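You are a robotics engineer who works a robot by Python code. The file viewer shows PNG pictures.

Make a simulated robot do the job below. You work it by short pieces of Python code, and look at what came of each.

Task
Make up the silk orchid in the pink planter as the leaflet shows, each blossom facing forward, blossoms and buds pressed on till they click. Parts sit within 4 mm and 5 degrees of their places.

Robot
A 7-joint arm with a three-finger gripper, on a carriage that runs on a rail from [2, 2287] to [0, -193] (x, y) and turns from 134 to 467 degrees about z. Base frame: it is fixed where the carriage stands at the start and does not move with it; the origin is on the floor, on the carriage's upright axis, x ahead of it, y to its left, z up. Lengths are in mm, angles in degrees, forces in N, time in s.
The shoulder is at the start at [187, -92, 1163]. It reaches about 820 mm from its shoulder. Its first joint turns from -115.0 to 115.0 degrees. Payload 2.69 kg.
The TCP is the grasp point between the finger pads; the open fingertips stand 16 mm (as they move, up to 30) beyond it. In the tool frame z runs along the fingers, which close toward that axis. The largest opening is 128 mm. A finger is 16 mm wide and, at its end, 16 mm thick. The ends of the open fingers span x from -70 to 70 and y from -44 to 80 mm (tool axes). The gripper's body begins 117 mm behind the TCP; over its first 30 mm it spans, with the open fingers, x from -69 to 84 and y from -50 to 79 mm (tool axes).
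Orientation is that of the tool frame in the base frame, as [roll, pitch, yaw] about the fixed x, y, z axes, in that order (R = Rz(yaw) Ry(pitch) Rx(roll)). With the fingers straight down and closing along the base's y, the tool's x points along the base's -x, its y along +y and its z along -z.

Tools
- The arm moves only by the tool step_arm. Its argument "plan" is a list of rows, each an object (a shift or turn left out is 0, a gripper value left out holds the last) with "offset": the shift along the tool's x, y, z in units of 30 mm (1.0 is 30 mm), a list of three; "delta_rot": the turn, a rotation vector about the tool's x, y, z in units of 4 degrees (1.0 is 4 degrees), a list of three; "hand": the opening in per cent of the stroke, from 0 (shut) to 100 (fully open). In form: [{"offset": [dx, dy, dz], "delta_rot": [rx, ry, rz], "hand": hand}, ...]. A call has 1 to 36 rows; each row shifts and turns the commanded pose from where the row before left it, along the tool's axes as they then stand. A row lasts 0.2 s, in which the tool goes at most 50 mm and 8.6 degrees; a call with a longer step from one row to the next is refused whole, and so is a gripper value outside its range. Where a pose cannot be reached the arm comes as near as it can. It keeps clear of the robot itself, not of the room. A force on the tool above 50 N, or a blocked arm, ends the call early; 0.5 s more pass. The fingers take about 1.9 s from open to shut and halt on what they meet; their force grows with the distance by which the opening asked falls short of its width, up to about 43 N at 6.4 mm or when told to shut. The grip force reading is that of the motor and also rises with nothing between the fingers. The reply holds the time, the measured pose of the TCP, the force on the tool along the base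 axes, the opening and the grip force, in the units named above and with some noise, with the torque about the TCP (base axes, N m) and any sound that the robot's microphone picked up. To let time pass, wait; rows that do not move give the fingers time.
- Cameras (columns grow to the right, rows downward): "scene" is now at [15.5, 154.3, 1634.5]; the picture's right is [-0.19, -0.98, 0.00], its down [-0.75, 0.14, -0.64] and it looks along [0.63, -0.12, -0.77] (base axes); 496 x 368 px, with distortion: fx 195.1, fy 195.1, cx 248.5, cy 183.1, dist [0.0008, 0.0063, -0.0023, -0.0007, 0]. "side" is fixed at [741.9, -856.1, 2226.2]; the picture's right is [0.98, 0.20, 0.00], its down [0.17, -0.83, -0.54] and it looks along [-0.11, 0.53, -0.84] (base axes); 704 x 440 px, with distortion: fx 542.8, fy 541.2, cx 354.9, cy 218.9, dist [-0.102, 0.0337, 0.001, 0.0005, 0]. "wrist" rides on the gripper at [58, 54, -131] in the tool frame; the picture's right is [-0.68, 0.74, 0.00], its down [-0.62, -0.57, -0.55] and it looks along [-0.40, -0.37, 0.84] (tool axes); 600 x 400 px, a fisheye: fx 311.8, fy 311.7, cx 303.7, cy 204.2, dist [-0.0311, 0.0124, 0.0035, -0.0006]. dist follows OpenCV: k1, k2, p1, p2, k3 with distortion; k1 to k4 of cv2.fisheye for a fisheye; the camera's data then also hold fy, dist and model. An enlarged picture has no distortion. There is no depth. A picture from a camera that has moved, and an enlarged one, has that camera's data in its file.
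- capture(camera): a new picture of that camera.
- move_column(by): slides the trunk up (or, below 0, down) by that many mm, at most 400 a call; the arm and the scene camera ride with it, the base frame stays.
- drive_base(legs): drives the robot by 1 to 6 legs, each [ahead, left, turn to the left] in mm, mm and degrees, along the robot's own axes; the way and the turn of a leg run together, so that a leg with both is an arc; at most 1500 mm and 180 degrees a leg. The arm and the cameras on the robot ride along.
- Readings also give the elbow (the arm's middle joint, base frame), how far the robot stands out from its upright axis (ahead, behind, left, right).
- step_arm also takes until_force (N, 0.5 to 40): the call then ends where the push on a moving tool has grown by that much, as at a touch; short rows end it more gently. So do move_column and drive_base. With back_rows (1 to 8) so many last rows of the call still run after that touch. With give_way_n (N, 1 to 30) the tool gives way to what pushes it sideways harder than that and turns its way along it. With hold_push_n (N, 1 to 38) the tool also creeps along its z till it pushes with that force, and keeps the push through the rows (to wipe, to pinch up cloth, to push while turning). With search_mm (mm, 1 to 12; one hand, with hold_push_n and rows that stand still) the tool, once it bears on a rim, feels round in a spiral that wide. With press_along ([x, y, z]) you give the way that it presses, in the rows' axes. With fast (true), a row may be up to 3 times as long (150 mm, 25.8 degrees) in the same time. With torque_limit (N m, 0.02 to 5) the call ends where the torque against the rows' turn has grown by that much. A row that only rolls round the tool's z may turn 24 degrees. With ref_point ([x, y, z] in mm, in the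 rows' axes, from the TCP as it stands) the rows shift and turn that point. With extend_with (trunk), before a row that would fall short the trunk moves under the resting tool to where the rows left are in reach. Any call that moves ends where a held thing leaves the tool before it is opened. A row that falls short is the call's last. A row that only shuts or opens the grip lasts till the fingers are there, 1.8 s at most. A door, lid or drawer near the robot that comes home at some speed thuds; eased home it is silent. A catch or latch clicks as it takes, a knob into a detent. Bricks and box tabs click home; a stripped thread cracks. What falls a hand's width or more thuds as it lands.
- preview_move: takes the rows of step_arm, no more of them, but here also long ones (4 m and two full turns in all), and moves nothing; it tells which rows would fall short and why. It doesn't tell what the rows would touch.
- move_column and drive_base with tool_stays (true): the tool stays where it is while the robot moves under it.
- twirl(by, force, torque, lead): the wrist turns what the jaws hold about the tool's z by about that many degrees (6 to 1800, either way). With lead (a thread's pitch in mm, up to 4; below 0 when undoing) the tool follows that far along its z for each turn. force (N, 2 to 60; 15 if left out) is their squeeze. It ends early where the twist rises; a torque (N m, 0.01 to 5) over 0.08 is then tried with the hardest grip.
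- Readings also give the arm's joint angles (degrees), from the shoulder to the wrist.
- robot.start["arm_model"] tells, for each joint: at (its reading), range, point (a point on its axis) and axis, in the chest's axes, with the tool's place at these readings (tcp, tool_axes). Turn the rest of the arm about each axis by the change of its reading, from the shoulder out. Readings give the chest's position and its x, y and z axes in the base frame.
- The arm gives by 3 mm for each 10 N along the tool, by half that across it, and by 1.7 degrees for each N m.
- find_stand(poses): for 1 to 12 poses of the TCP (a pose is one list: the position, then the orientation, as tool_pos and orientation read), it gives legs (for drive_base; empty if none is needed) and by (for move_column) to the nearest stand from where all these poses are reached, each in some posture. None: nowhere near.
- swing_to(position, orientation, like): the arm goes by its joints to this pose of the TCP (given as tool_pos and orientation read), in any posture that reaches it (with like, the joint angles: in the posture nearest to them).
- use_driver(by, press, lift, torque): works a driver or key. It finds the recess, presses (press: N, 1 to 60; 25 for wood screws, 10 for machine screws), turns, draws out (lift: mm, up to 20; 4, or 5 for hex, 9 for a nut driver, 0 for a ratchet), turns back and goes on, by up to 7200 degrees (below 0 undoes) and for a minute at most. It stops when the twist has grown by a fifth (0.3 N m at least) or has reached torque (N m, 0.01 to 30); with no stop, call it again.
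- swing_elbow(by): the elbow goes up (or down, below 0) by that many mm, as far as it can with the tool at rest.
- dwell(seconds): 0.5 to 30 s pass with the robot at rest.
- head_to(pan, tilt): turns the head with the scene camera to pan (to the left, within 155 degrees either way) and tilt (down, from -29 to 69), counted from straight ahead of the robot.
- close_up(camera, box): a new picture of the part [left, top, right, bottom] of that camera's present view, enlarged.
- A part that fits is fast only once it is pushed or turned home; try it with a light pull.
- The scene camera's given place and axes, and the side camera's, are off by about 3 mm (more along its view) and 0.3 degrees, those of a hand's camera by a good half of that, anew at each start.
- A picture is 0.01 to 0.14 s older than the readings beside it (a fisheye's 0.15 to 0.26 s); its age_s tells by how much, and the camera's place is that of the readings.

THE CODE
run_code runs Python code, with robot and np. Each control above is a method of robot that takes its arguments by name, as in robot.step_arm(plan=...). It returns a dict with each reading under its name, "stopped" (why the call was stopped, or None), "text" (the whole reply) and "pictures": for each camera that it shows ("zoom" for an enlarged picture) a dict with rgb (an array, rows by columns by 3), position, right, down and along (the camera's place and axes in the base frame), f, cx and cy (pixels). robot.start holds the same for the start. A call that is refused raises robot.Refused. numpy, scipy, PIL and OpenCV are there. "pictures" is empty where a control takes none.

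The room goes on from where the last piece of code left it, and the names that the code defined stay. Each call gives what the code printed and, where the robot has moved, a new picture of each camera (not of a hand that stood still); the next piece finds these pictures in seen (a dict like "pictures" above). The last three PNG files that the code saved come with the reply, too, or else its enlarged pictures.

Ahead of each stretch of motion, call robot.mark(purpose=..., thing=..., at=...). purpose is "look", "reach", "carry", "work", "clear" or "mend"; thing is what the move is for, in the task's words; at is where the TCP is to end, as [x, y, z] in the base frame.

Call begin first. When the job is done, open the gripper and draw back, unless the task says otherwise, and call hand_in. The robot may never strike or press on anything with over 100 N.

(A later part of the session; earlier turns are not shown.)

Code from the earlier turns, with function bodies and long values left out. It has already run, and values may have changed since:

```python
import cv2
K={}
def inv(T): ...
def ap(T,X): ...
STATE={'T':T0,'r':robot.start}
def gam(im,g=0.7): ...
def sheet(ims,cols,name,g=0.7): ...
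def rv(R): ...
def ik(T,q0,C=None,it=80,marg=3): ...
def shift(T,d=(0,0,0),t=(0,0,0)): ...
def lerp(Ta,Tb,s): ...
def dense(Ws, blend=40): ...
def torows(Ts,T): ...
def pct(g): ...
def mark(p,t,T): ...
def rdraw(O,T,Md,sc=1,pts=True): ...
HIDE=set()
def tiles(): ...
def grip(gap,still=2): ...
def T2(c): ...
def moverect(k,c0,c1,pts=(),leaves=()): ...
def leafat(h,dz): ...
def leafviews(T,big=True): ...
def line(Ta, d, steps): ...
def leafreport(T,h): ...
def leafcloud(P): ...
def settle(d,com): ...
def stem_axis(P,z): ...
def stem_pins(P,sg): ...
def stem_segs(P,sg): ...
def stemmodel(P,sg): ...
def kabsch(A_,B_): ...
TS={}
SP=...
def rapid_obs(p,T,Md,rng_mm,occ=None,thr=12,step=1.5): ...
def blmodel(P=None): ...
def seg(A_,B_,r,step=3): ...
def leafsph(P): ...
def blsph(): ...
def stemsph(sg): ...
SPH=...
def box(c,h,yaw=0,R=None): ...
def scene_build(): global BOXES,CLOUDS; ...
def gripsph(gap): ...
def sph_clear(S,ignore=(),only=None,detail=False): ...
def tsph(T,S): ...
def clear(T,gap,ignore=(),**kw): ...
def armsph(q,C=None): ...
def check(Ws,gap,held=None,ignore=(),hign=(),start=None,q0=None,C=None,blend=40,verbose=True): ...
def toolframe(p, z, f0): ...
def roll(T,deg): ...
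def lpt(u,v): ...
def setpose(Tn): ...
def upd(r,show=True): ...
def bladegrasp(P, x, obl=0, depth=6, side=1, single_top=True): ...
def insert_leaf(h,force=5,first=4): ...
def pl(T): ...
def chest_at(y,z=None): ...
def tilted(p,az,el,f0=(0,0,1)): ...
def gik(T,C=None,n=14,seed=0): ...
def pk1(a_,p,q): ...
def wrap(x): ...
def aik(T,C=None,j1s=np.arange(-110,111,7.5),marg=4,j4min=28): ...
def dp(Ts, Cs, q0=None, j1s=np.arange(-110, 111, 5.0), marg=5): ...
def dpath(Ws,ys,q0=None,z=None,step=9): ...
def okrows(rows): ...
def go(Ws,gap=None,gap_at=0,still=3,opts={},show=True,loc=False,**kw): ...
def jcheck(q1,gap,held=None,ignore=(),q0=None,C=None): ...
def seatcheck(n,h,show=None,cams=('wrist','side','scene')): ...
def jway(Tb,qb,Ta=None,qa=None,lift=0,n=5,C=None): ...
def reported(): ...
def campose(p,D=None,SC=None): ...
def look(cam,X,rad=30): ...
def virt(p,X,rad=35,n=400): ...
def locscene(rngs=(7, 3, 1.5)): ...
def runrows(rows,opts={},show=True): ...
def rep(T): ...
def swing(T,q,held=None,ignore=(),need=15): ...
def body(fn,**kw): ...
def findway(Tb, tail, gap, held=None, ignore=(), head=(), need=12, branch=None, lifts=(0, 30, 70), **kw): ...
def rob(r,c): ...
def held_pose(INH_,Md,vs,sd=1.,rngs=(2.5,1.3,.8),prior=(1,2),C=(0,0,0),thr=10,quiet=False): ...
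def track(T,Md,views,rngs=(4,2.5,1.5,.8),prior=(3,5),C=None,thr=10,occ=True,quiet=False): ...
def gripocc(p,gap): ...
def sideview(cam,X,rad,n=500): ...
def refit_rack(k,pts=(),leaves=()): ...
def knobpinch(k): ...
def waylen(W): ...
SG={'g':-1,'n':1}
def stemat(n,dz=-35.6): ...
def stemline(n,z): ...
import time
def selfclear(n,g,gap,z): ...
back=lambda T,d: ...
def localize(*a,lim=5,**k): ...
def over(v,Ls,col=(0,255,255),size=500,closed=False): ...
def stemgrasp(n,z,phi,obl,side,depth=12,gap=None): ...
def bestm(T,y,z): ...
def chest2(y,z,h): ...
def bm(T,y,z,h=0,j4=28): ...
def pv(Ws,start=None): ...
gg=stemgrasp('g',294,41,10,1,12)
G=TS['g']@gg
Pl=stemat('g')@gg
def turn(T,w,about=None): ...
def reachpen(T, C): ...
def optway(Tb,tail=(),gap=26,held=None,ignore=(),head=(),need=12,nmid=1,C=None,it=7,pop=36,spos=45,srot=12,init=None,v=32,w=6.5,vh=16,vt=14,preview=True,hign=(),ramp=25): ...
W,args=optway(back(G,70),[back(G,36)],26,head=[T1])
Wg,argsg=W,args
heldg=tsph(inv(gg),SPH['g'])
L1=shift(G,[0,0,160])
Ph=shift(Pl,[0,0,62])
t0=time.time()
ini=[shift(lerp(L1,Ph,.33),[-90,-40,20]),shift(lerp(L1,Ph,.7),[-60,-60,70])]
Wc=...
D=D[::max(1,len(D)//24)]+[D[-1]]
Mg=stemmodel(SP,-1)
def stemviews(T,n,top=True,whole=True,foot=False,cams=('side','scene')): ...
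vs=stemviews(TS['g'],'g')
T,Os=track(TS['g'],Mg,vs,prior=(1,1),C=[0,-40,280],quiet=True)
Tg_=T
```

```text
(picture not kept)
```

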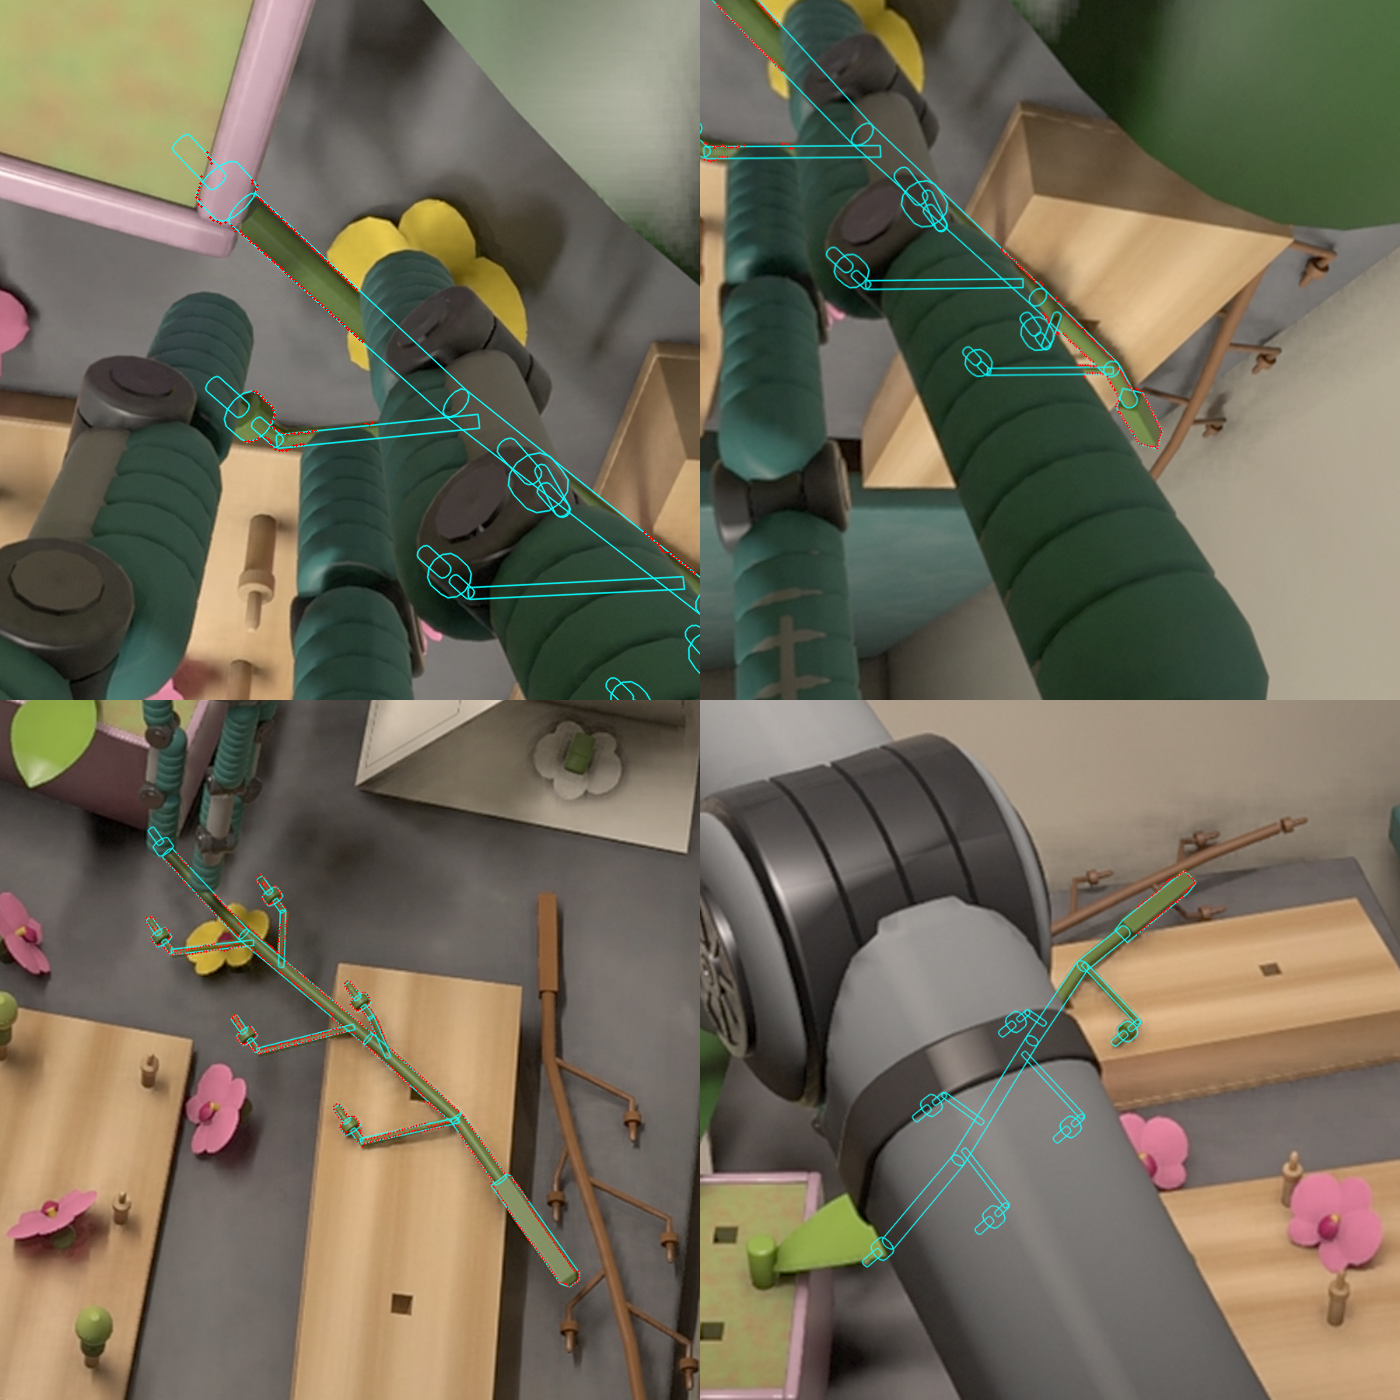

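```python
TS['g']=Tg_;scene_build();gg=stemgrasp('g',294,41,10,1,13);G=TS['g']@gg
print(clear(G,24,('stem_g',),detail=True))
go([back(G,20),G],v=12,still=1,opts={'until_force':4},blend=8)
mark('carry','green stem',stemat('g')@gg)
grip(0,3)
INH=inv(STATE['T'])@TS['g']
vs=stemviews(STATE['T']@INH,'g',cams=('side',))
INH,ims=held_pose(INH,Mg,vs,C=[0,-42,294],rngs=(4,2.5,1.3,.8),prior=(1.5,2),sd=.5)
sheet([cv2.resize(i,(600,600)) for i in ims],3,'a.png')
```

```text
{'A': 14.0, 'Y2': 9.7}
t 180.9 pos [690.1, -84.6, 814.9] F [-0.1, 0.0, 0.7] M [0.03, 0.0, 0.0] gap 24.1 gf 0.1 q [-15, -1, 63, 50, -42, 86, 36] 
   pose [689.46 -84.44 815.23] err [ 0.11 -0.02  0.29] [ 0.03  0.01 -0.01]
t 182.4 pos [690.1, -84.5, 814.8] F [0.16, 0.06, -0.16] M [-0.01, 0.02, -0.05] gap 14.2 gf 42.6 q [-15, -1, 63, 50, -42, 86, 36] 
   held: in hand [ 0.25 -0.85  0.83  0.03  0.41 -0.1 ] hand [-0.54  0.53 -0.05  0.07  0.05 -0.02] sd [0.17 0.28 0.19 0.07 0.07 0.2  0.28 0.33 0.42] med 1.19 1149
at 182 s; pictures: scene, wrist, side, z.png, a.png
```

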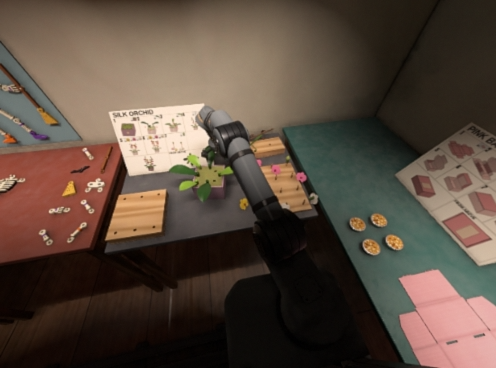

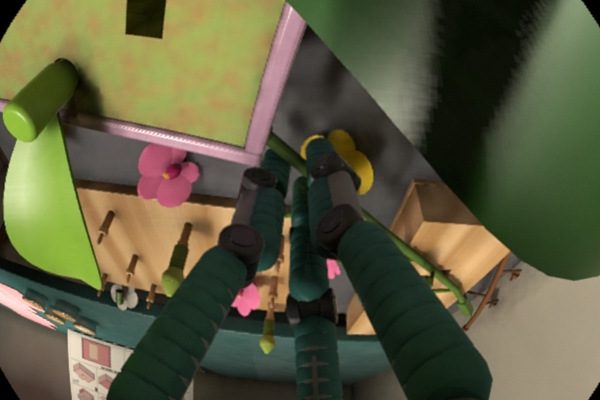

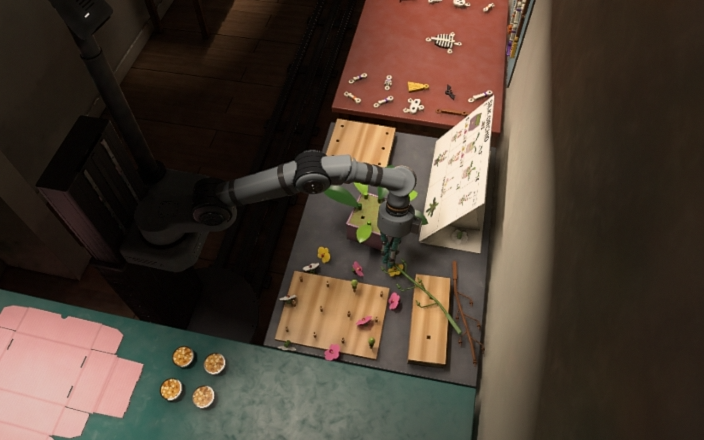

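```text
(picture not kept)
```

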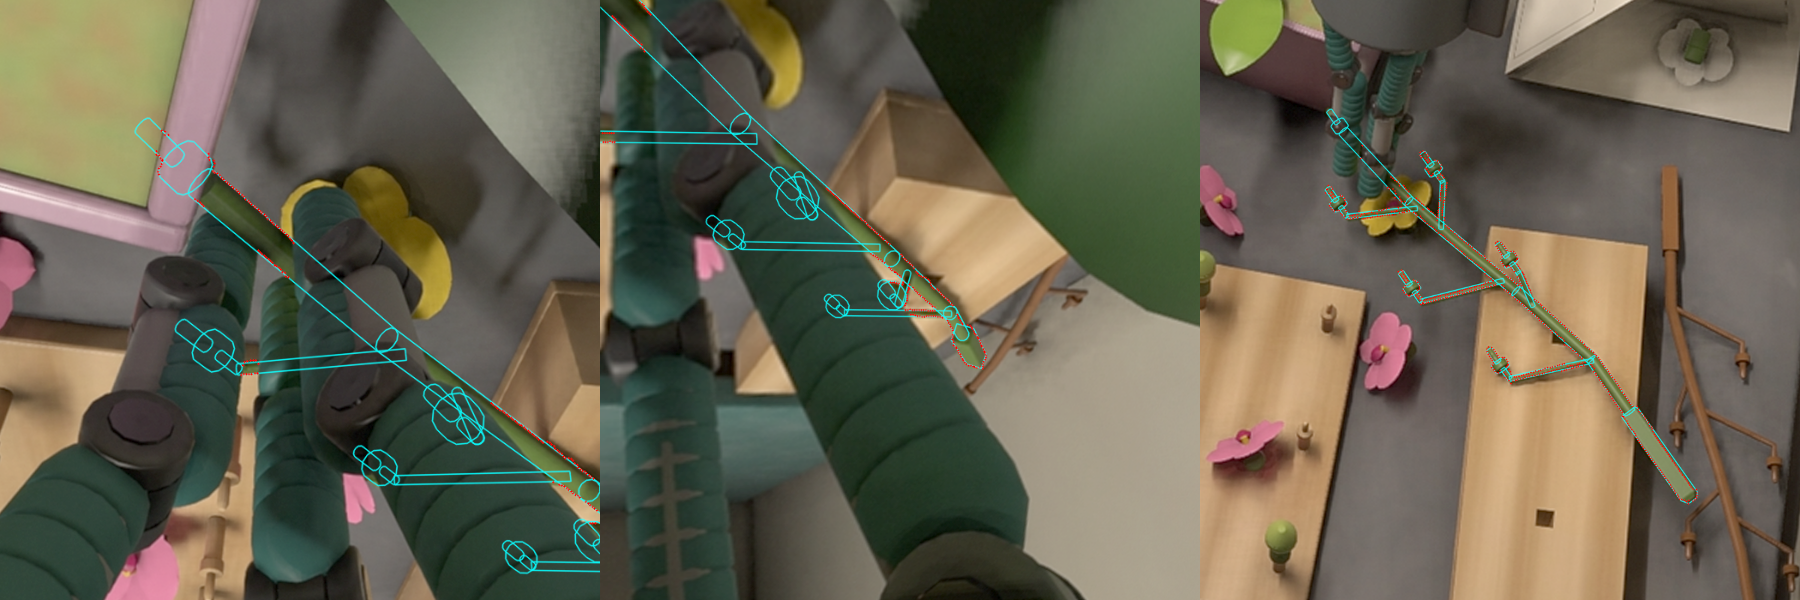

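```python
heldg=tsph(INH,SPH['g']);T0=STATE['T']
print([sph_clear(tsph(shift(T0,[0,0,h]),heldg),('stem_g','sr'))[:2] for h in (0,20,40,60,80,100,130,160)])
print([clear(shift(T0,[0,0,h]),15,('stem_g','sr'))[:2] for h in (0,20,40,60,80,100,130,160)])
go([shift(T0,[2,-3,25])],v=10,still=3)
vs=stemviews(STATE['T']@INH,'g',cams=('side',))
INH,ims=held_pose(INH,Mg,vs,C=[0,-42,294],rngs=(8,4,2.5,1.3,.8),prior=(1,3),sd=.5)
sheet([cv2.resize(i,(600,600)) for i in ims],3,'a.png');print(STATE['r']['force'],STATE['r']['ft_torque'])
```

```text
[(np.float64(6.66428538957973), 'Y2'), (np.float64(15.94600118768215), 'planter'), (np.float64(15.94600118768215), 'planter'), (np.float64(17.428343039202133), 'planter'), (np.float64(30.806388316561204), 'planter'), (np.float64(34.760989674409416), 'c'), (np.float64(53.21260441216179), 'c'), (np.float64(65.79987206031092), 'wall')]
[(np.float64(9.990694247620318), 'Y2'), (np.float64(24.0587444076686), 'A'), (np.float64(28.093541284746877), 'planter'), (np.float64(37.50174180683357), 'c'), (np.float64(40.37534476623685), 'c'), (np.float64(50.11538992073598), 'c'), (np.float64(59.59996343217067), 'c'), (np.float64(78.9141220543239), 'c')]
t 184.1 pos [693.9, -87.4, 839.5] F [-0.11, -0.09, -0.02] M [0.0, 0.04, -0.02] gap 13.5 gf 43.0 q [-15, -1, 62, 47, -44, 92, 32] 
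   pose [692.46 -87.32 840.45] err [0.13 0.01 0.01] [ 0.04  0.01 -0.02]
   held: in hand [-0.42 -0.34 -0.85  0.08 -0.07 -0.46] hand [ 0.24 -0.   -0.19  0.11  0.08  0.  ] sd [0.13 0.22 0.14 0.06 0.05 0.15 0.27 0.31 0.4 ] med 1.25 1213
[0.3, -0.3, -0.4] [0.0, 0.04, -0.02]
at 184 s; pictures: scene, wrist, side, z.png, a.png
```

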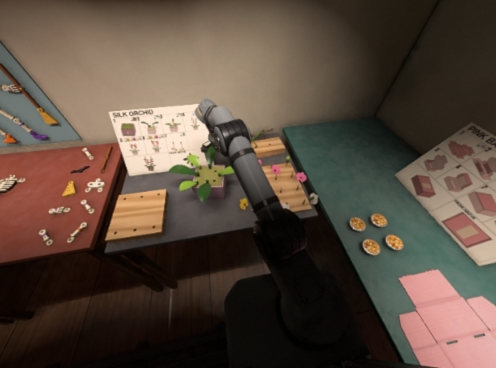

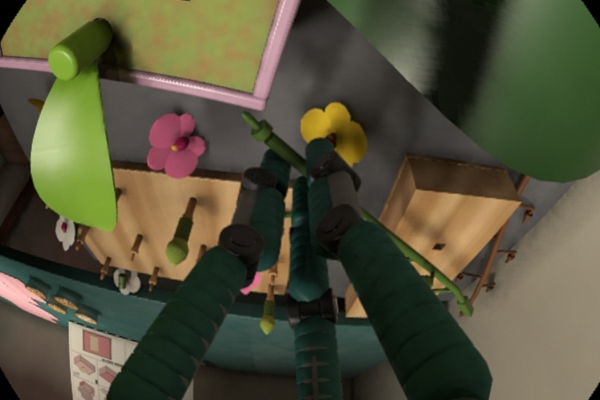

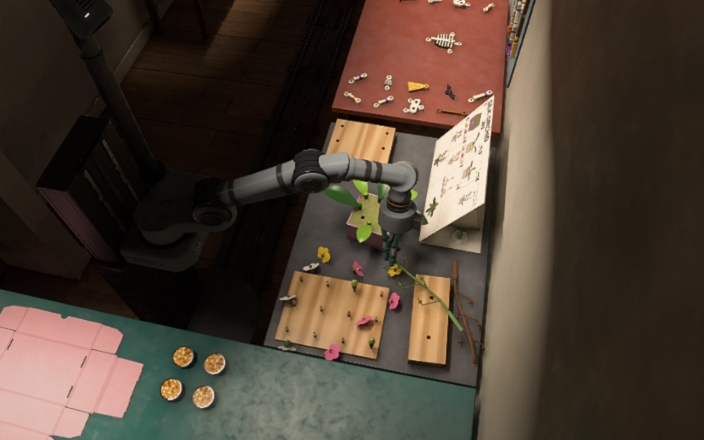

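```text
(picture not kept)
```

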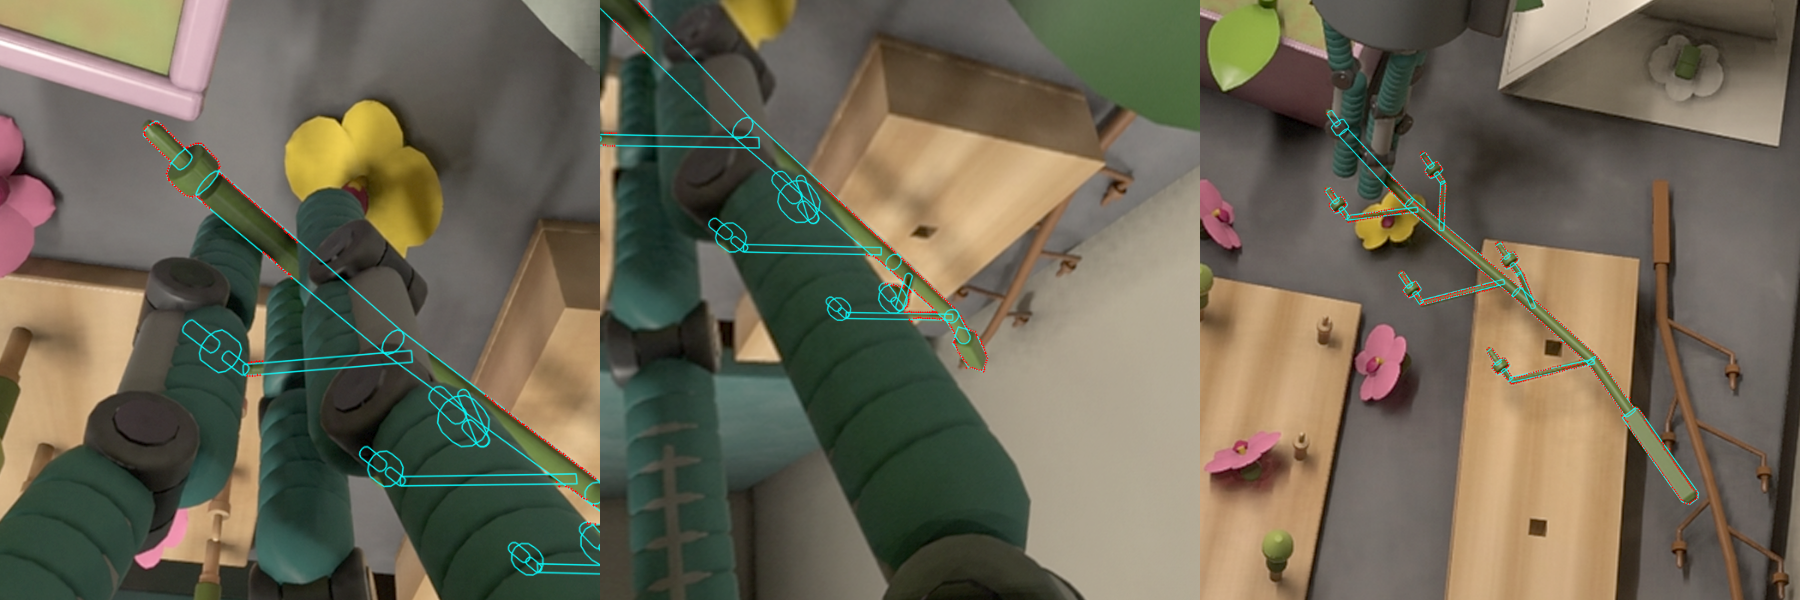

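```python
body(robot.move_column,by=150)
heldg=tsph(INH,SPH['g']);Pl=stemat('g')@inv(INH);Ph=shift(Pl,[0,0,35.6+12])
ini=[shift(Wc[1],[0,0,10]),Wc[2]]
Wc2,argc=optway(shift(Ph,[0,0,18]),[Ph],15,heldg,('stem_g',),need=25,init=ini,it=3,pop=20,spos=15,srot=4,v=30,w=6)
check(Wc2,15,heldg,('stem_g',),blend=argc['blend']);print(waylen(Wc2))
```

```text
t 186.5 pos [692.8, -86.8, 990.0] F [-0.8, 0.3, 0.0] M [0.01, 0.05, -0.02] gap 13.5 gf 42.8 q [-15, -1, 62, 47, -44, 92, 32] 
   chest [-0.6, -179.1, 1193.7] base [4.9, -179.6, -0.4] 
   way 1 len 748 pen 0 ('A', np.float64(24.2)) [[651.0, -106.0, 1078.0], [612.0, -45.0, 1227.0], [678.0, 15.0, 1177.0]]
  leg 0 {'held': (37.6, 'wall', 0.65)}
  leg 1 {'held': (26.8, 'leaflet', 1.47)}
  leg 2 {'held': (23.7, 'A', 2.91)}
  leg 3 {'held': (6.8, 'planter', 4.0)}
  ik err 0.2 q [ -37.   -7.   60.   58. -109.  115. -104.]
(359, 163)
at 187 s; pictures: scene, wrist, side, z.png
```

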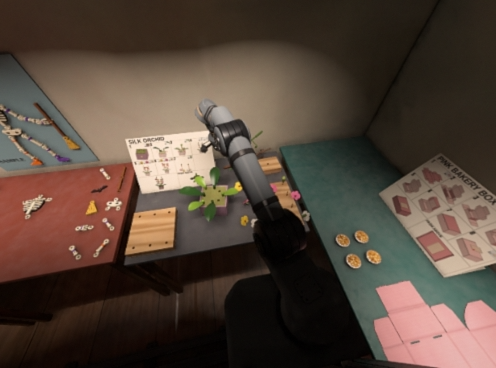

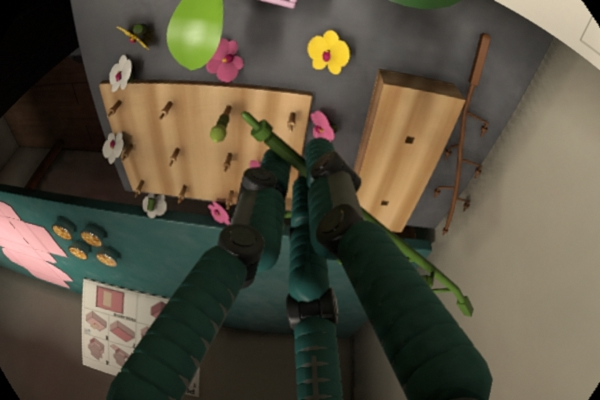

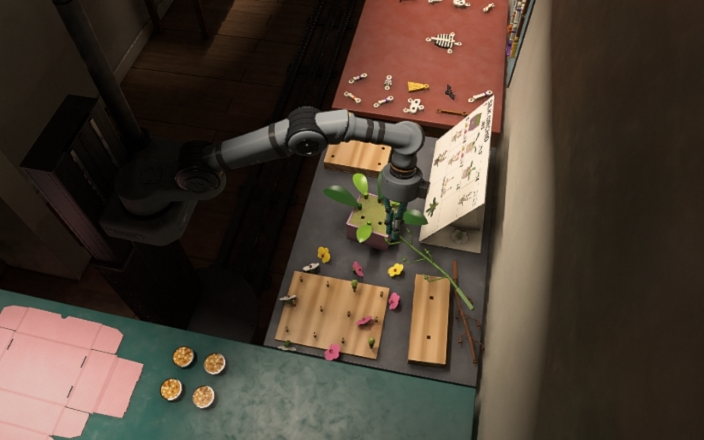

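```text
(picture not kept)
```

```python
localize();Mn=stemmodel(SP,1)
vs=[sideview('wrist',ap(TS['n'],[5,25,170]),185,900),sideview('side',ap(TS['n'],[5,25,170]),185,900)]
T,Os=track(TS['n'],Mn,vs,prior=(1,1),C=[0,40,270],quiet=True)
print(ap(T,[0,39,272])-ap(TS['n'],[0,39,272]),np.degrees(rv(T[:3,:3]@TS['n'][:3,:3].T)));TS['n']=T
sheet([cv2.resize(rdraw(O,T,Mn),(700,700)) for O in Os],2,'b.png')
argc['w']=5;go(Wc2,**argc);locscene()
vs=stemviews(STATE['T']@INH,'g',foot=True)
INH,ims=held_pose(INH,Mg,vs,C=[0,-42,294],rngs=(6,4,2.5,1.3,.8),prior=(1,1.5),sd=1.2)
def stemreport(T,n):
    N=stemat(n,0);print(n,'foot-hole',(T[:3,3]-N[:3,3]).round(2),'rot err',np.degrees(rv(T[:3,:3]@N[:3,:3].T)).round(2))
stemreport(STATE['T']@INH,'g')
sheet([cv2.resize(i,(480,480)) for i in ims],4,'a.png')
```

```text
seen: shift [-0.99 -0.38  1.04] [ 0.11 -0.17  0.06] sd [0.27 0.33 0.34] n 244 / 251 br:112 sr:112 sr1:20
[ 0.06  0.53 -1.23] [ 0.16 -0.48  0.04]
t 191.0 pos [631.7, -70.5, 1160.4] F [0.0, 0.3, -0.4] M [0.02, 0.04, 0.01] gap 13.5 gf 43.1 q [-32, -1, 56, 45, -100, 134, -71] 
t 194.9 pos [681.5, 15.5, 1157.3] F [-0.04, 0.02, -0.29] M [0.03, 0.01, -0.01] gap 13.5 gf 43.0 q [-38, -5, 60, 56, -109, 115, -105] 
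   pose [ 679.05   14.95 1158.39] err [ 0.59  0.37 -0.48] [ 0.02  0.01 -0.05]
   head camera offset [ 0.75  0.76  1.16 -0.06  0.07  0.02] med 0.32 733
   held: in hand [-0.11  0.1  -0.01  0.07 -0.05  0.19] hand [-0.87  0.1  -1.1  -0.15  0.31  0.05] sd [0.1  0.18 0.12 0.04 0.04 0.12 0.14 0.13 0.22] med 1.16 1824
g foot-hole [ 0.21  0.32 10.83] rot err [-0.19 -0.11  0.01]
at 195 s; pictures: scene, wrist, side, b.png, z.png, a.png
```

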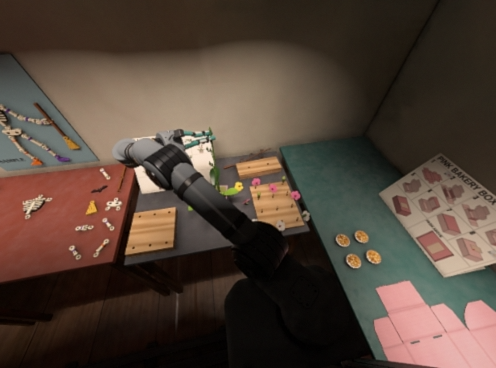

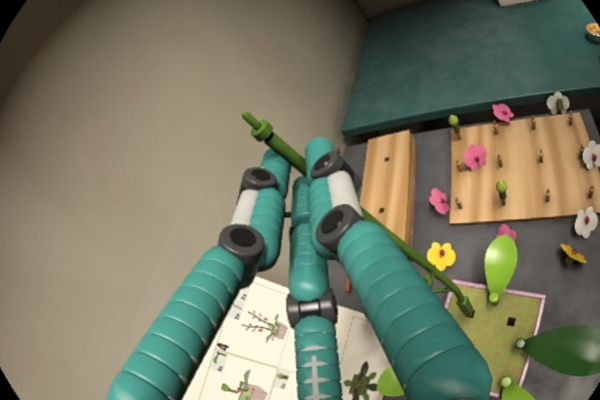

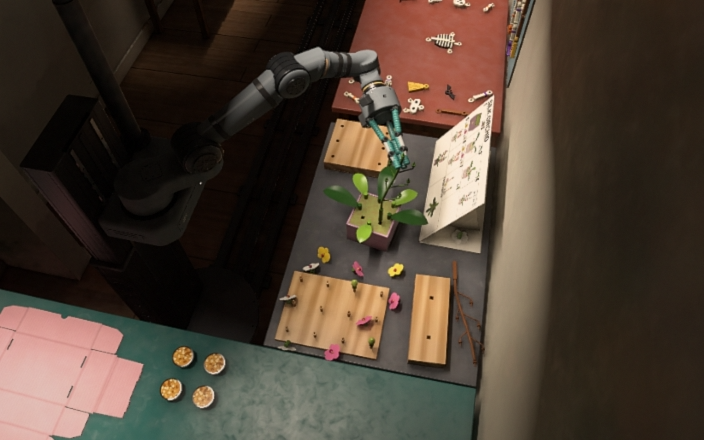

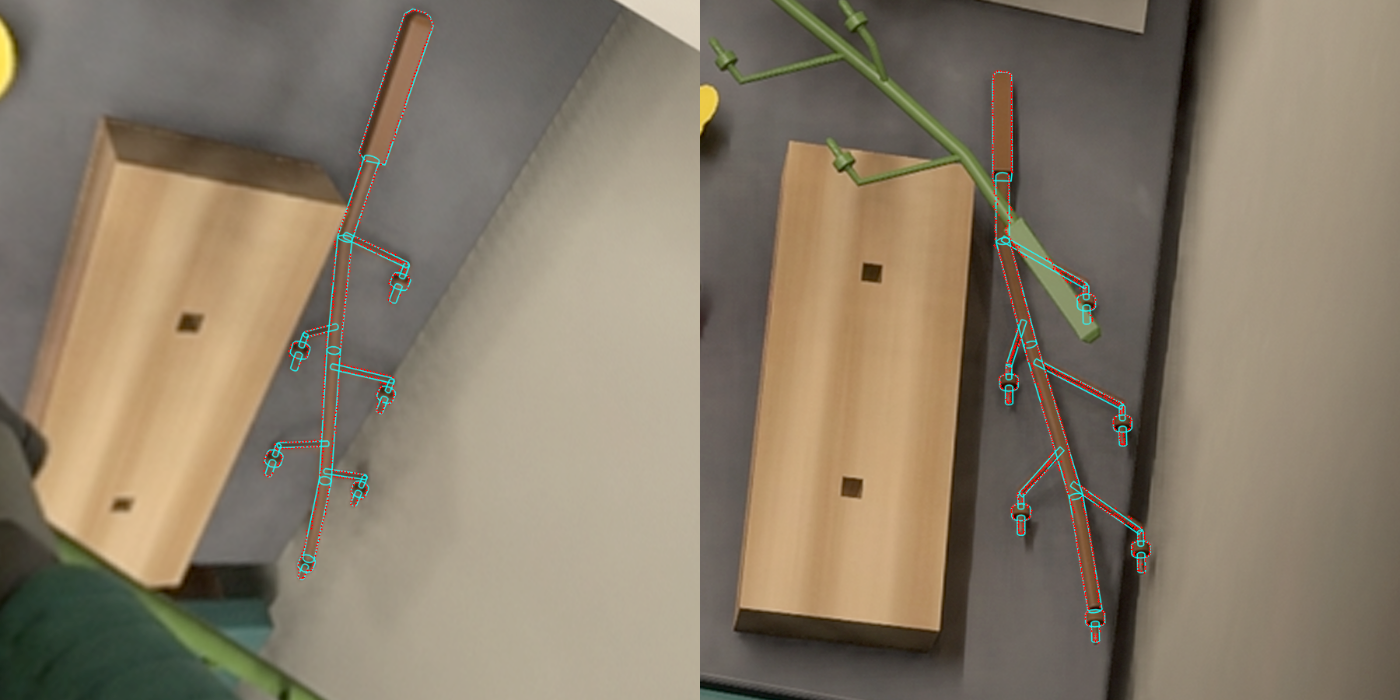

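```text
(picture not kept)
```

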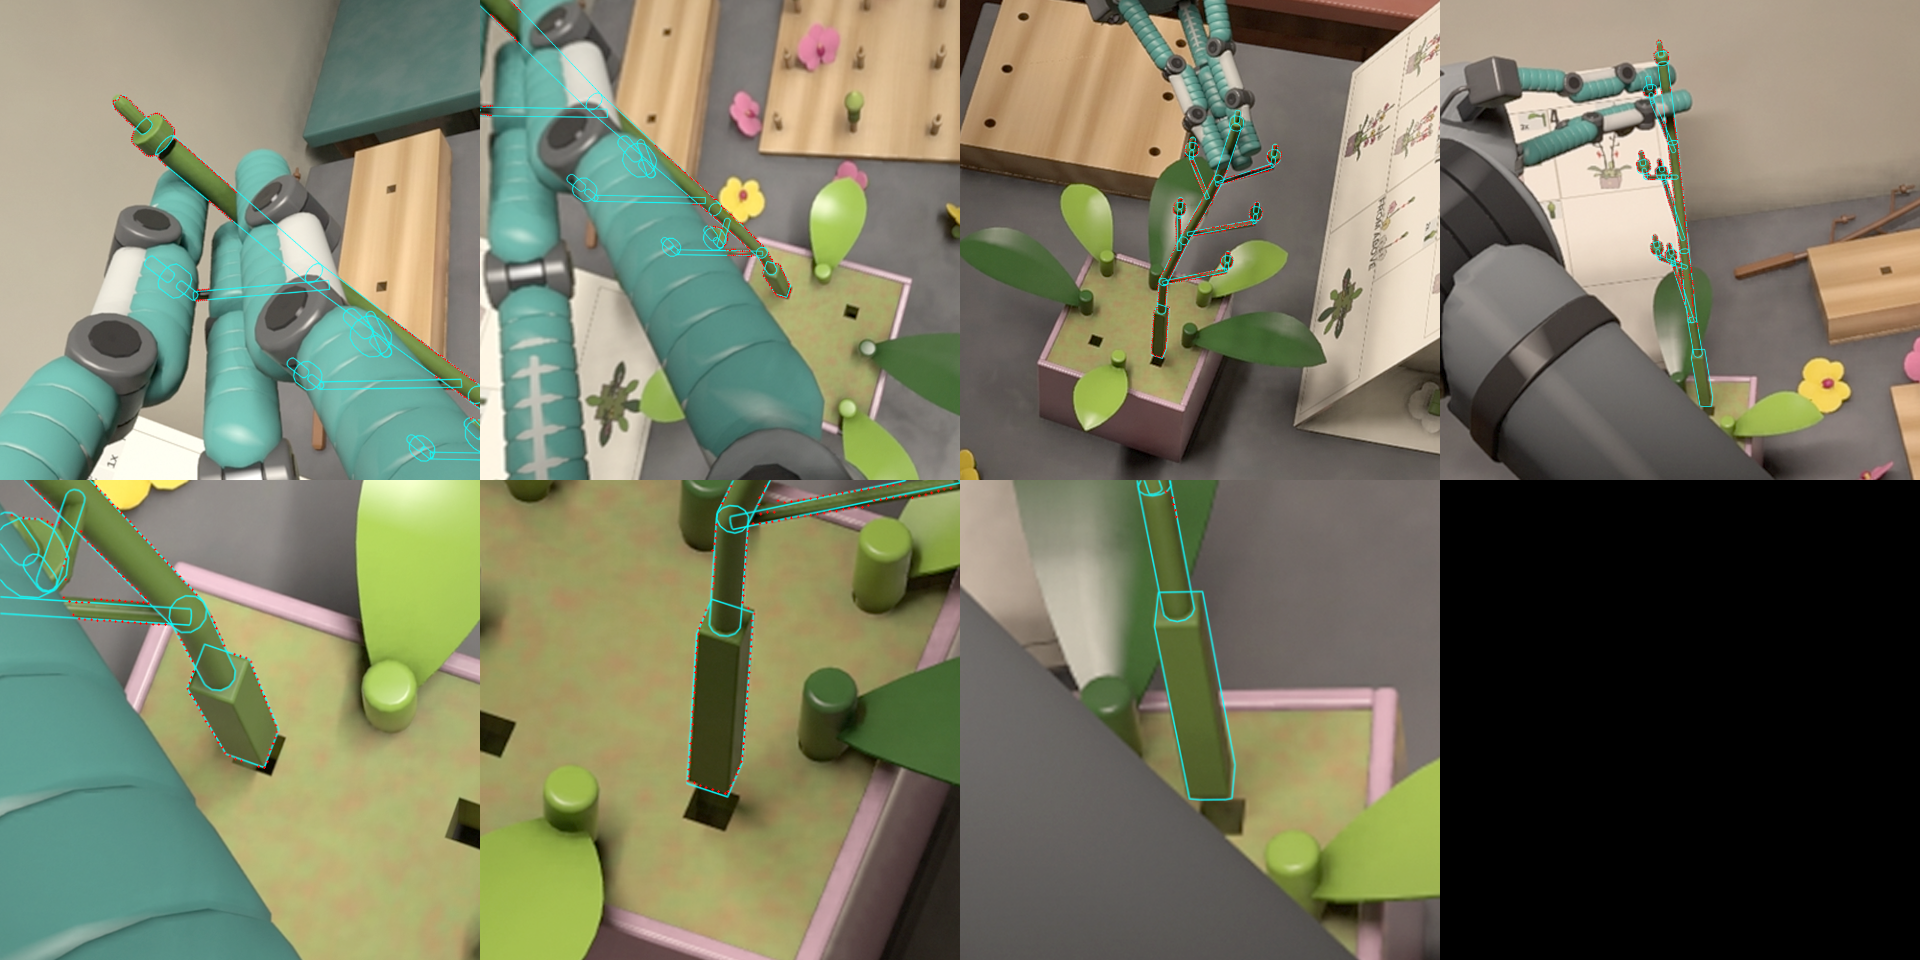

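```python
def insert_stem(n,force=7,deep=70):
    Tb=stemat(n,0)@inv(INH)
    Ts=[lerp(STATE['T'],shift(Tb,[0,0,4]),s) for s in(.5,1)]+line(Tb,[0,0,-1],list(np.arange(-2,7,2))+list(np.arange(10,30,4))+list(np.arange(29,deep,2.5)))
    ok,t=okrows(torows(Ts,STATE['T']));assert ok,t
    r=runrows(torows(Ts,STATE['T']),{'until_force':force});stemreport(STATE['T']@INH,n);print([l for l in r['text'].split('\n') if 'sound' in l or 'heard' in l or 'click' in l])
mark('work','green stem',stemat('g')@inv(INH))
insert_stem('g')
vs=stemviews(STATE['T']@INH,'g',foot=True)
sheet([cv2.resize(gam(v['rgb']),(480,480)) for v in vs],4,'a.png');print(STATE['r']['text'])
```

```text
t 199.3 pos [680.4, 15.9, 1110.5] F [0.0, -0.4, 0.0] M [-0.09, -0.12, 0.09] gap 13.5 gf 43.2 q [-37, -6, 66, 58, -107, 112, -98] 
STOPPED stopped in row 19: the force on the tool changed by as much as was ask
g foot-hole [  1.93   0.03 -34.84] rot err [-0.03 -0.06 -0.02]
[]
time_s: 199.3
tool_pos: [680.4, 15.9, 1110.5]
orientation: [159.7, -73.8, -38.7]
force: [0.0, -0.4, 0.0]
ft_torque: [-0.09, -0.12, 0.09]
finger_gap: 13.5
gripper_force: 43.2
joint angles: [-37.0, -6.3, 65.5, 57.5, -107.3, 112.5, -97.5]
elbow: [387.1, 102.6, 1284.3]
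joints allow a turn about the tool's z of: [310.0, -70.0]
trunk travel left (down, up): [-811.0, 179.0]
robot x, y, heading: [4.9, -179.6, -0.4]
stands out: [711.0, 219.0, 2677.0, 224.0]
chest position: [-0.7, -178.9, 1193.2]
chest axes: [[1.0, -0.0069, 0.0002], [0.0069, 1.0, 0.0001], [-0.0002, -0.0001, 1.0]]
head pan, tilt: [-10.8, 50.1]
stopped in row 19: the force on the tool changed by as much as was asked; the commanded pose now lies on the row's line, as far along as the tool got
at 199 s; pictures: scene, wrist, side, z.png, a.png
```

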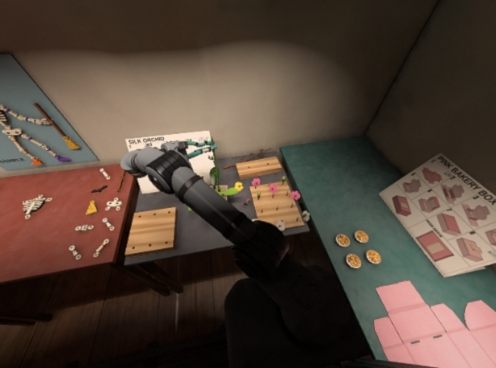

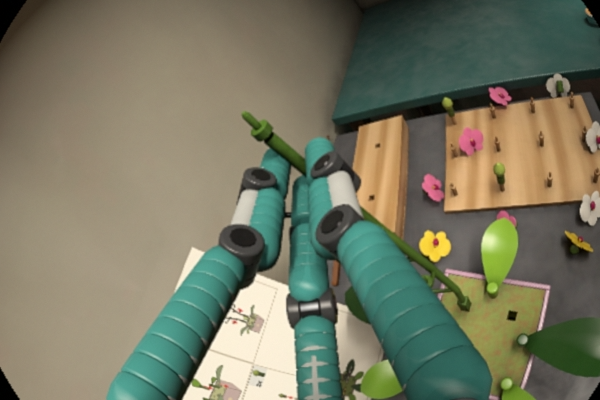

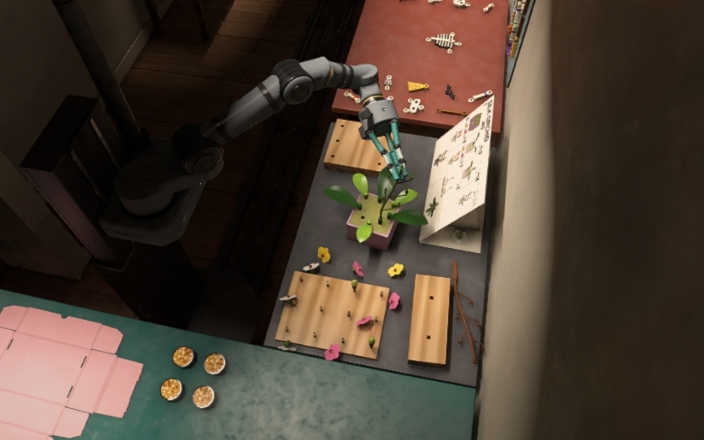

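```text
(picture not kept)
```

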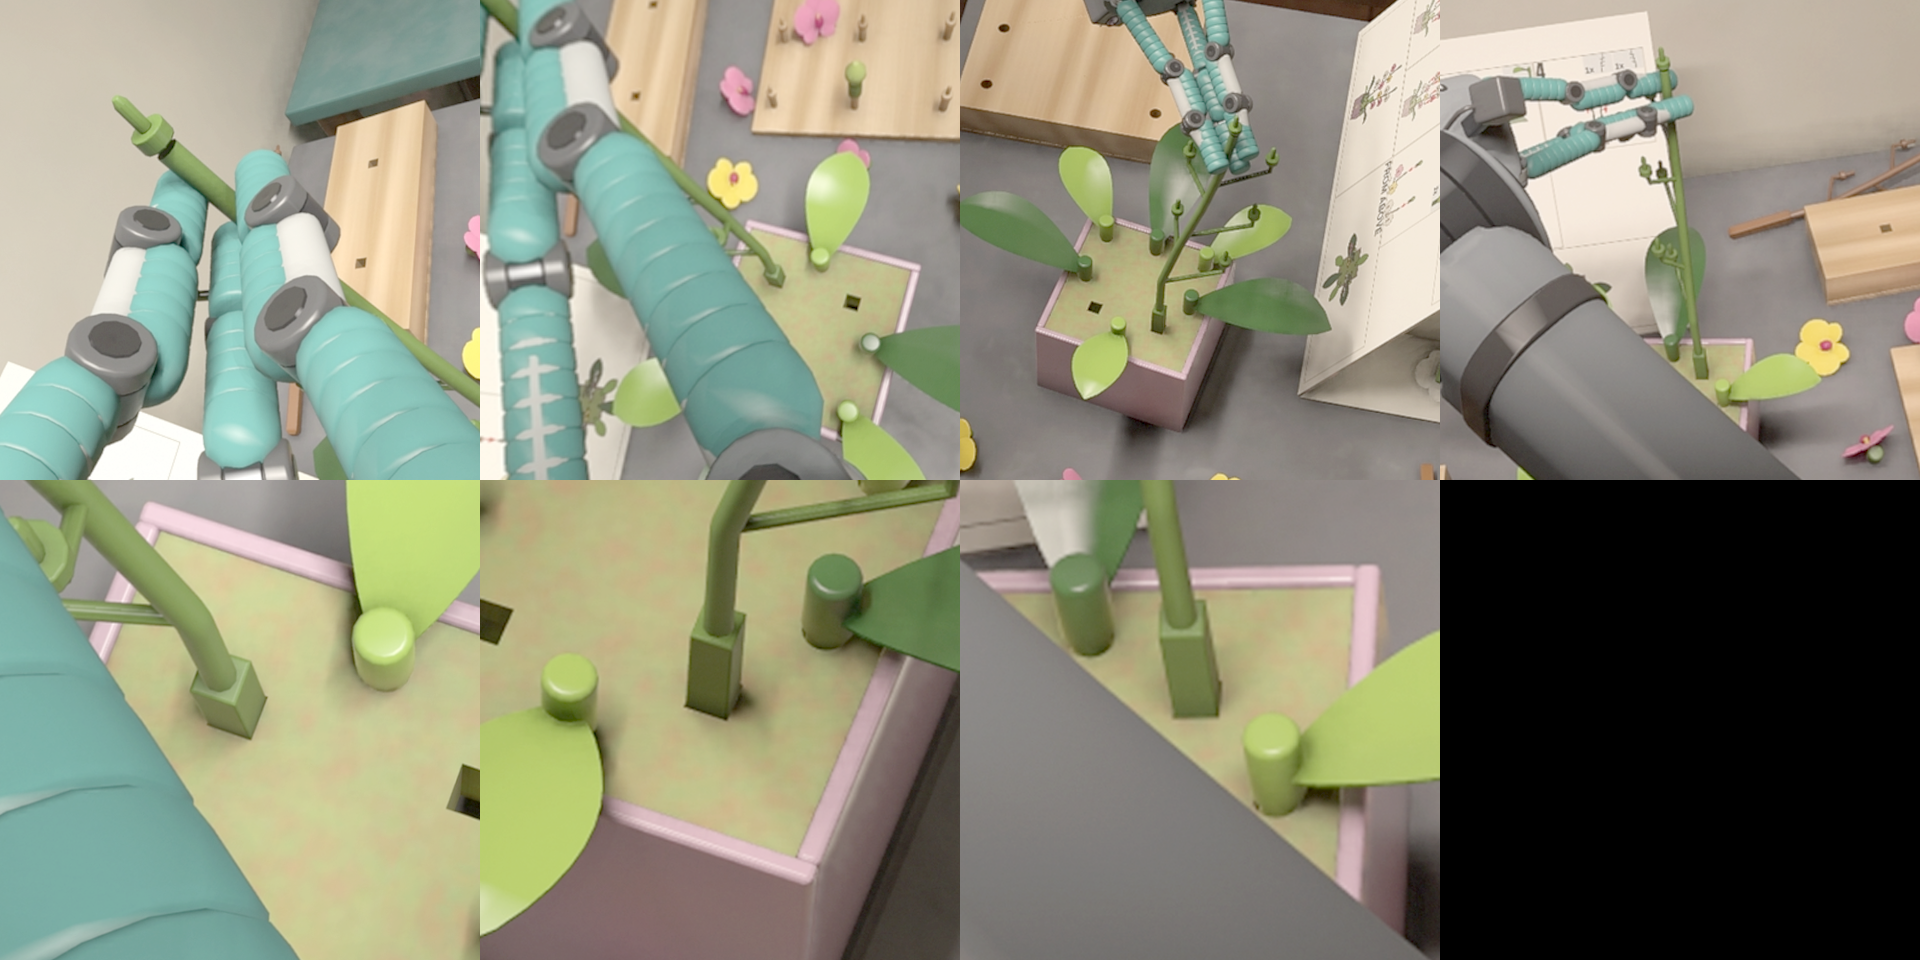

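```python
HIDE.add('SL');localize()
vs=stemviews(STATE['T']@INH,'g',foot=True)
T,Os=track(STATE['T']@INH,Mg,[v for v in vs if v['cam']!='wrist'],prior=(2,1),C=[0,0,100],quiet=True,rngs=(4,2.5,1.3,.8));stemreport(T,'g')
import glob,os;print(sorted(glob.glob('*.png')))
print([k for k in K if 'leaflet' in k],[K[k].round() for k in K if 'leaflet' in k])
o=K['leaflet_bl'];ex=K['leaflet_br']-o;ey=K['leaflet_tl']-o
vv=[sideview('wrist',o+ex*.87+ey*.72,70,700),sideview('side',o+ex*.87+ey*.72,70,700)]
sheet([gam(v['rgb']) for v in vv if v is not None],2,'a.png')
```

```text
seen: shift [ 0.01 -1.43 -0.31] [0.19 0.23 0.04] sd [0.61 0.53 0.36] n 257 / 285 SR:20 br:114 sr:103 sr1:20
g foot-hole [  0.07  -0.54 -36.34] rot err [-0.25 -0.1  -0.97]
['a.png', 'b.png', 'c.png', 'h.png', 'z.png']
['leaflet_br', 'leaflet_tr', 'leaflet_tl', 'leaflet_bl'] [array([767.,  15., 766.]), array([ 918.,   13., 1025.]), array([ 922.,  433., 1026.]), array([771., 434., 766.])]
at 199 s; pictures: a.png
```

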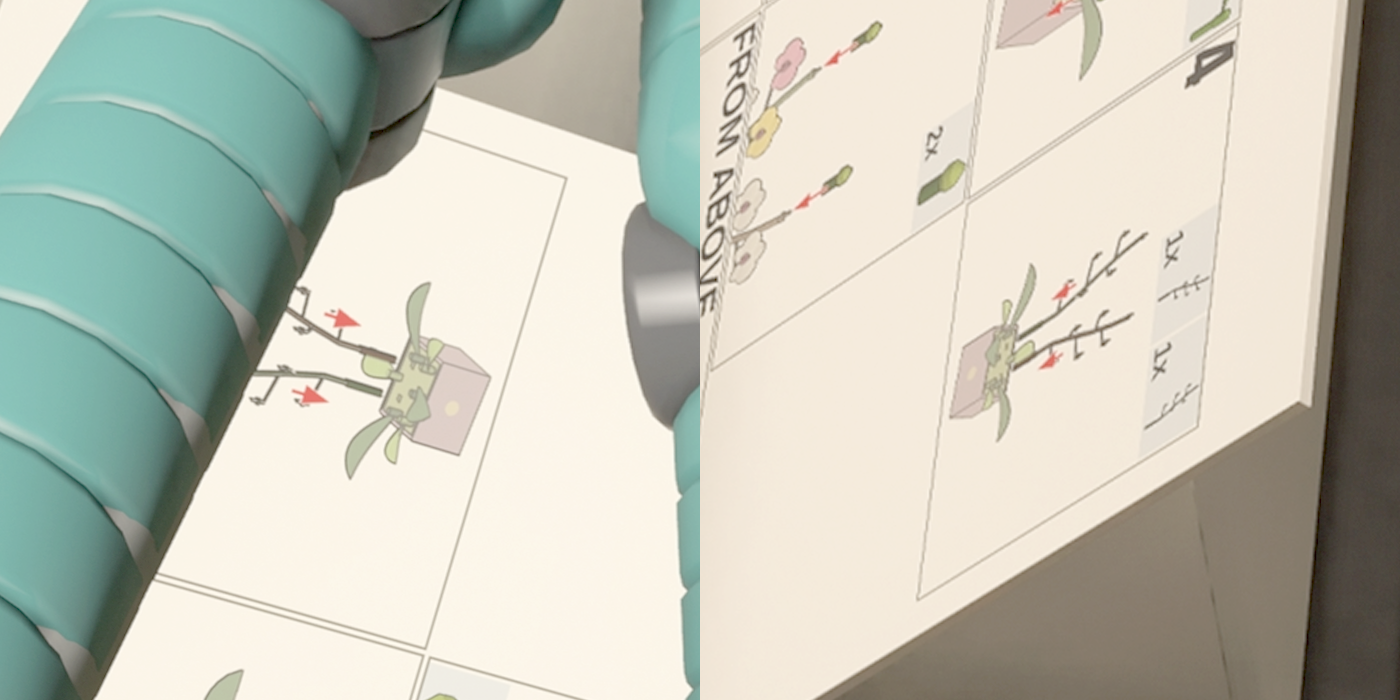

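```python
TS['g']=stemat('g',-36);scene_build();out=[]
def wristdist(T,y=-179): w=ap(T,[0,0,-280]);return np.hypot(w[0]-59.3,w[1]-y+.4)
def j6best(T,z,h=0,y=-179):
    S=aik(T,chest2(y,z,h-.4),j1s=np.arange(-110,111,2.),j4min=26,marg=0.1);return round(min([abs(q[5]) for m,q in S],default=999),1)
for z in (268,271,274):
  for phi in (-137,-138,-139,-140,-141):
    for obl in (-12,-9,-6,-3):
      for side in (1,-1):
        dep=8+13.4*np.tan(np.radians(abs(obl)));g=stemgrasp('n',z,phi,obl,side,dep);G=TS['n']@g;Pl=stemat('n',-36)@g
        d=wristdist(G)
        if d>679: continue
        c3=min(selfclear('n',back(g,d_),23,z) for d_ in(0,8,16,24))
        if c3<2: continue
        out.append((min(j6best(Pl,zz) for zz in (1200,)),round(d,1),z,phi,obl,side,round(c3,1),clear(G,23,('stem_n',))[:2],[j6best(Pl,zz) for zz in (1100,1150,1250)],j6best(Pl,1200,-15),ap(G,[0,0,-280]).round().tolist()))
for r in sorted(out,key=lambda r:r[0]+r[1]*1.2)[:16]: print(*r)
```

```text
154.0 678.3 268 -138 -3 -1 3.5 (np.float64(9.622575404359328), 'table') [np.float64(157.1), np.float64(154.4), np.float64(162.4)] 151.9 [724.0, -312.0, 989.0]
156.7 676.1 268 -139 -6 -1 3.3 (np.float64(8.701837914547514), 'table') [np.float64(156.9), np.float64(155.6), 999] 154.3 [725.0, -296.0, 990.0]
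156.2 677.3 271 -139 -6 -1 4.9 (np.float64(9.035500435915583), 'table') [np.float64(156.8), np.float64(155.5), 999] 153.8 [726.0, -299.0, 991.0]
155.4 678.0 268 -141 -9 -1 3.1 (np.float64(7.867383716794097), 'table') [np.float64(153.3), np.float64(153.6), 999] 152.8 [730.0, -278.0, 994.0]
158.8 675.4 268 -137 -3 -1 3.4 (np.float64(9.506617481716876), 'table') [np.float64(161.7), np.float64(158.6), 999] 156.5 [721.0, -314.0, 986.0]
159.6 674.9 268 -140 -9 -1 3.0 (np.float64(7.775070488315282), 'table') [np.float64(156.6), np.float64(157.0), 999] 156.8 [727.0, -280.0, 990.0]
161.9 673.1 268 -138 -6 -1 3.2 (np.float64(8.601136171460713), 'table') [np.float64(161.2), np.float64(159.8), 999] 159.1 [722.0, -297.0, 986.0]
155.8 678.6 274 -139 -6 -1 5.6 (np.float64(9.369162957283539), 'table') [np.float64(156.7), np.float64(155.3), 999] 153.4 [727.0, -302.0, 991.0]
159.0 676.0 271 -140 -9 -1 5.0 (np.float64(8.108733009683238), 'table') [np.float64(156.5), np.float64(156.8), 999] 156.2 [727.0, -282.0, 991.0]
158.2 676.7 271 -137 -3 -1 4.9 (np.float64(9.840280003084832), 'table') [np.float64(161.7), np.float64(158.4), 999] 155.9 [722.0, -317.0, 986.0]
161.1 674.4 271 -138 -6 -1 4.9 (np.float64(8.934798692828782), 'table') [np.float64(161.0), np.float64(159.5), 999] 158.4 [723.0, -300.0, 987.0]
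157.5 678.0 268 -138 -6 1 2.9 (np.float64(9.723806028112786), 'sr') [np.float64(158.9), np.float64(157.0), 999] 155.0 [727.0, -295.0, 993.0]
158.5 677.2 274 -140 -9 -1 5.6 (np.float64(8.442395531051307), 'table') [np.float64(156.4), np.float64(156.5), 999] 155.7 [728.0, -285.0, 991.0]
160.5 675.6 274 -138 -6 -1 5.6 (np.float64(9.268461214196737), 'table') [np.float64(161.0), np.float64(159.3), 999] 157.8 [724.0, -303.0, 987.0]
157.8 678.1 274 -137 -3 -1 5.6 (np.float64(10.173942524452901), 'table') [np.float64(161.6), np.float64(158.2), 999] 155.4 [723.0, -319.0, 986.0]
162.9 674.7 268 -141 -12 -1 2.8 (np.float64(6.847159218299157), 'table') [np.float64(156.9), np.float64(158.3), 999] 159.6 [729.0, -263.0, 990.0]
at 199 s; pictures: none, as the robot has not moved
```

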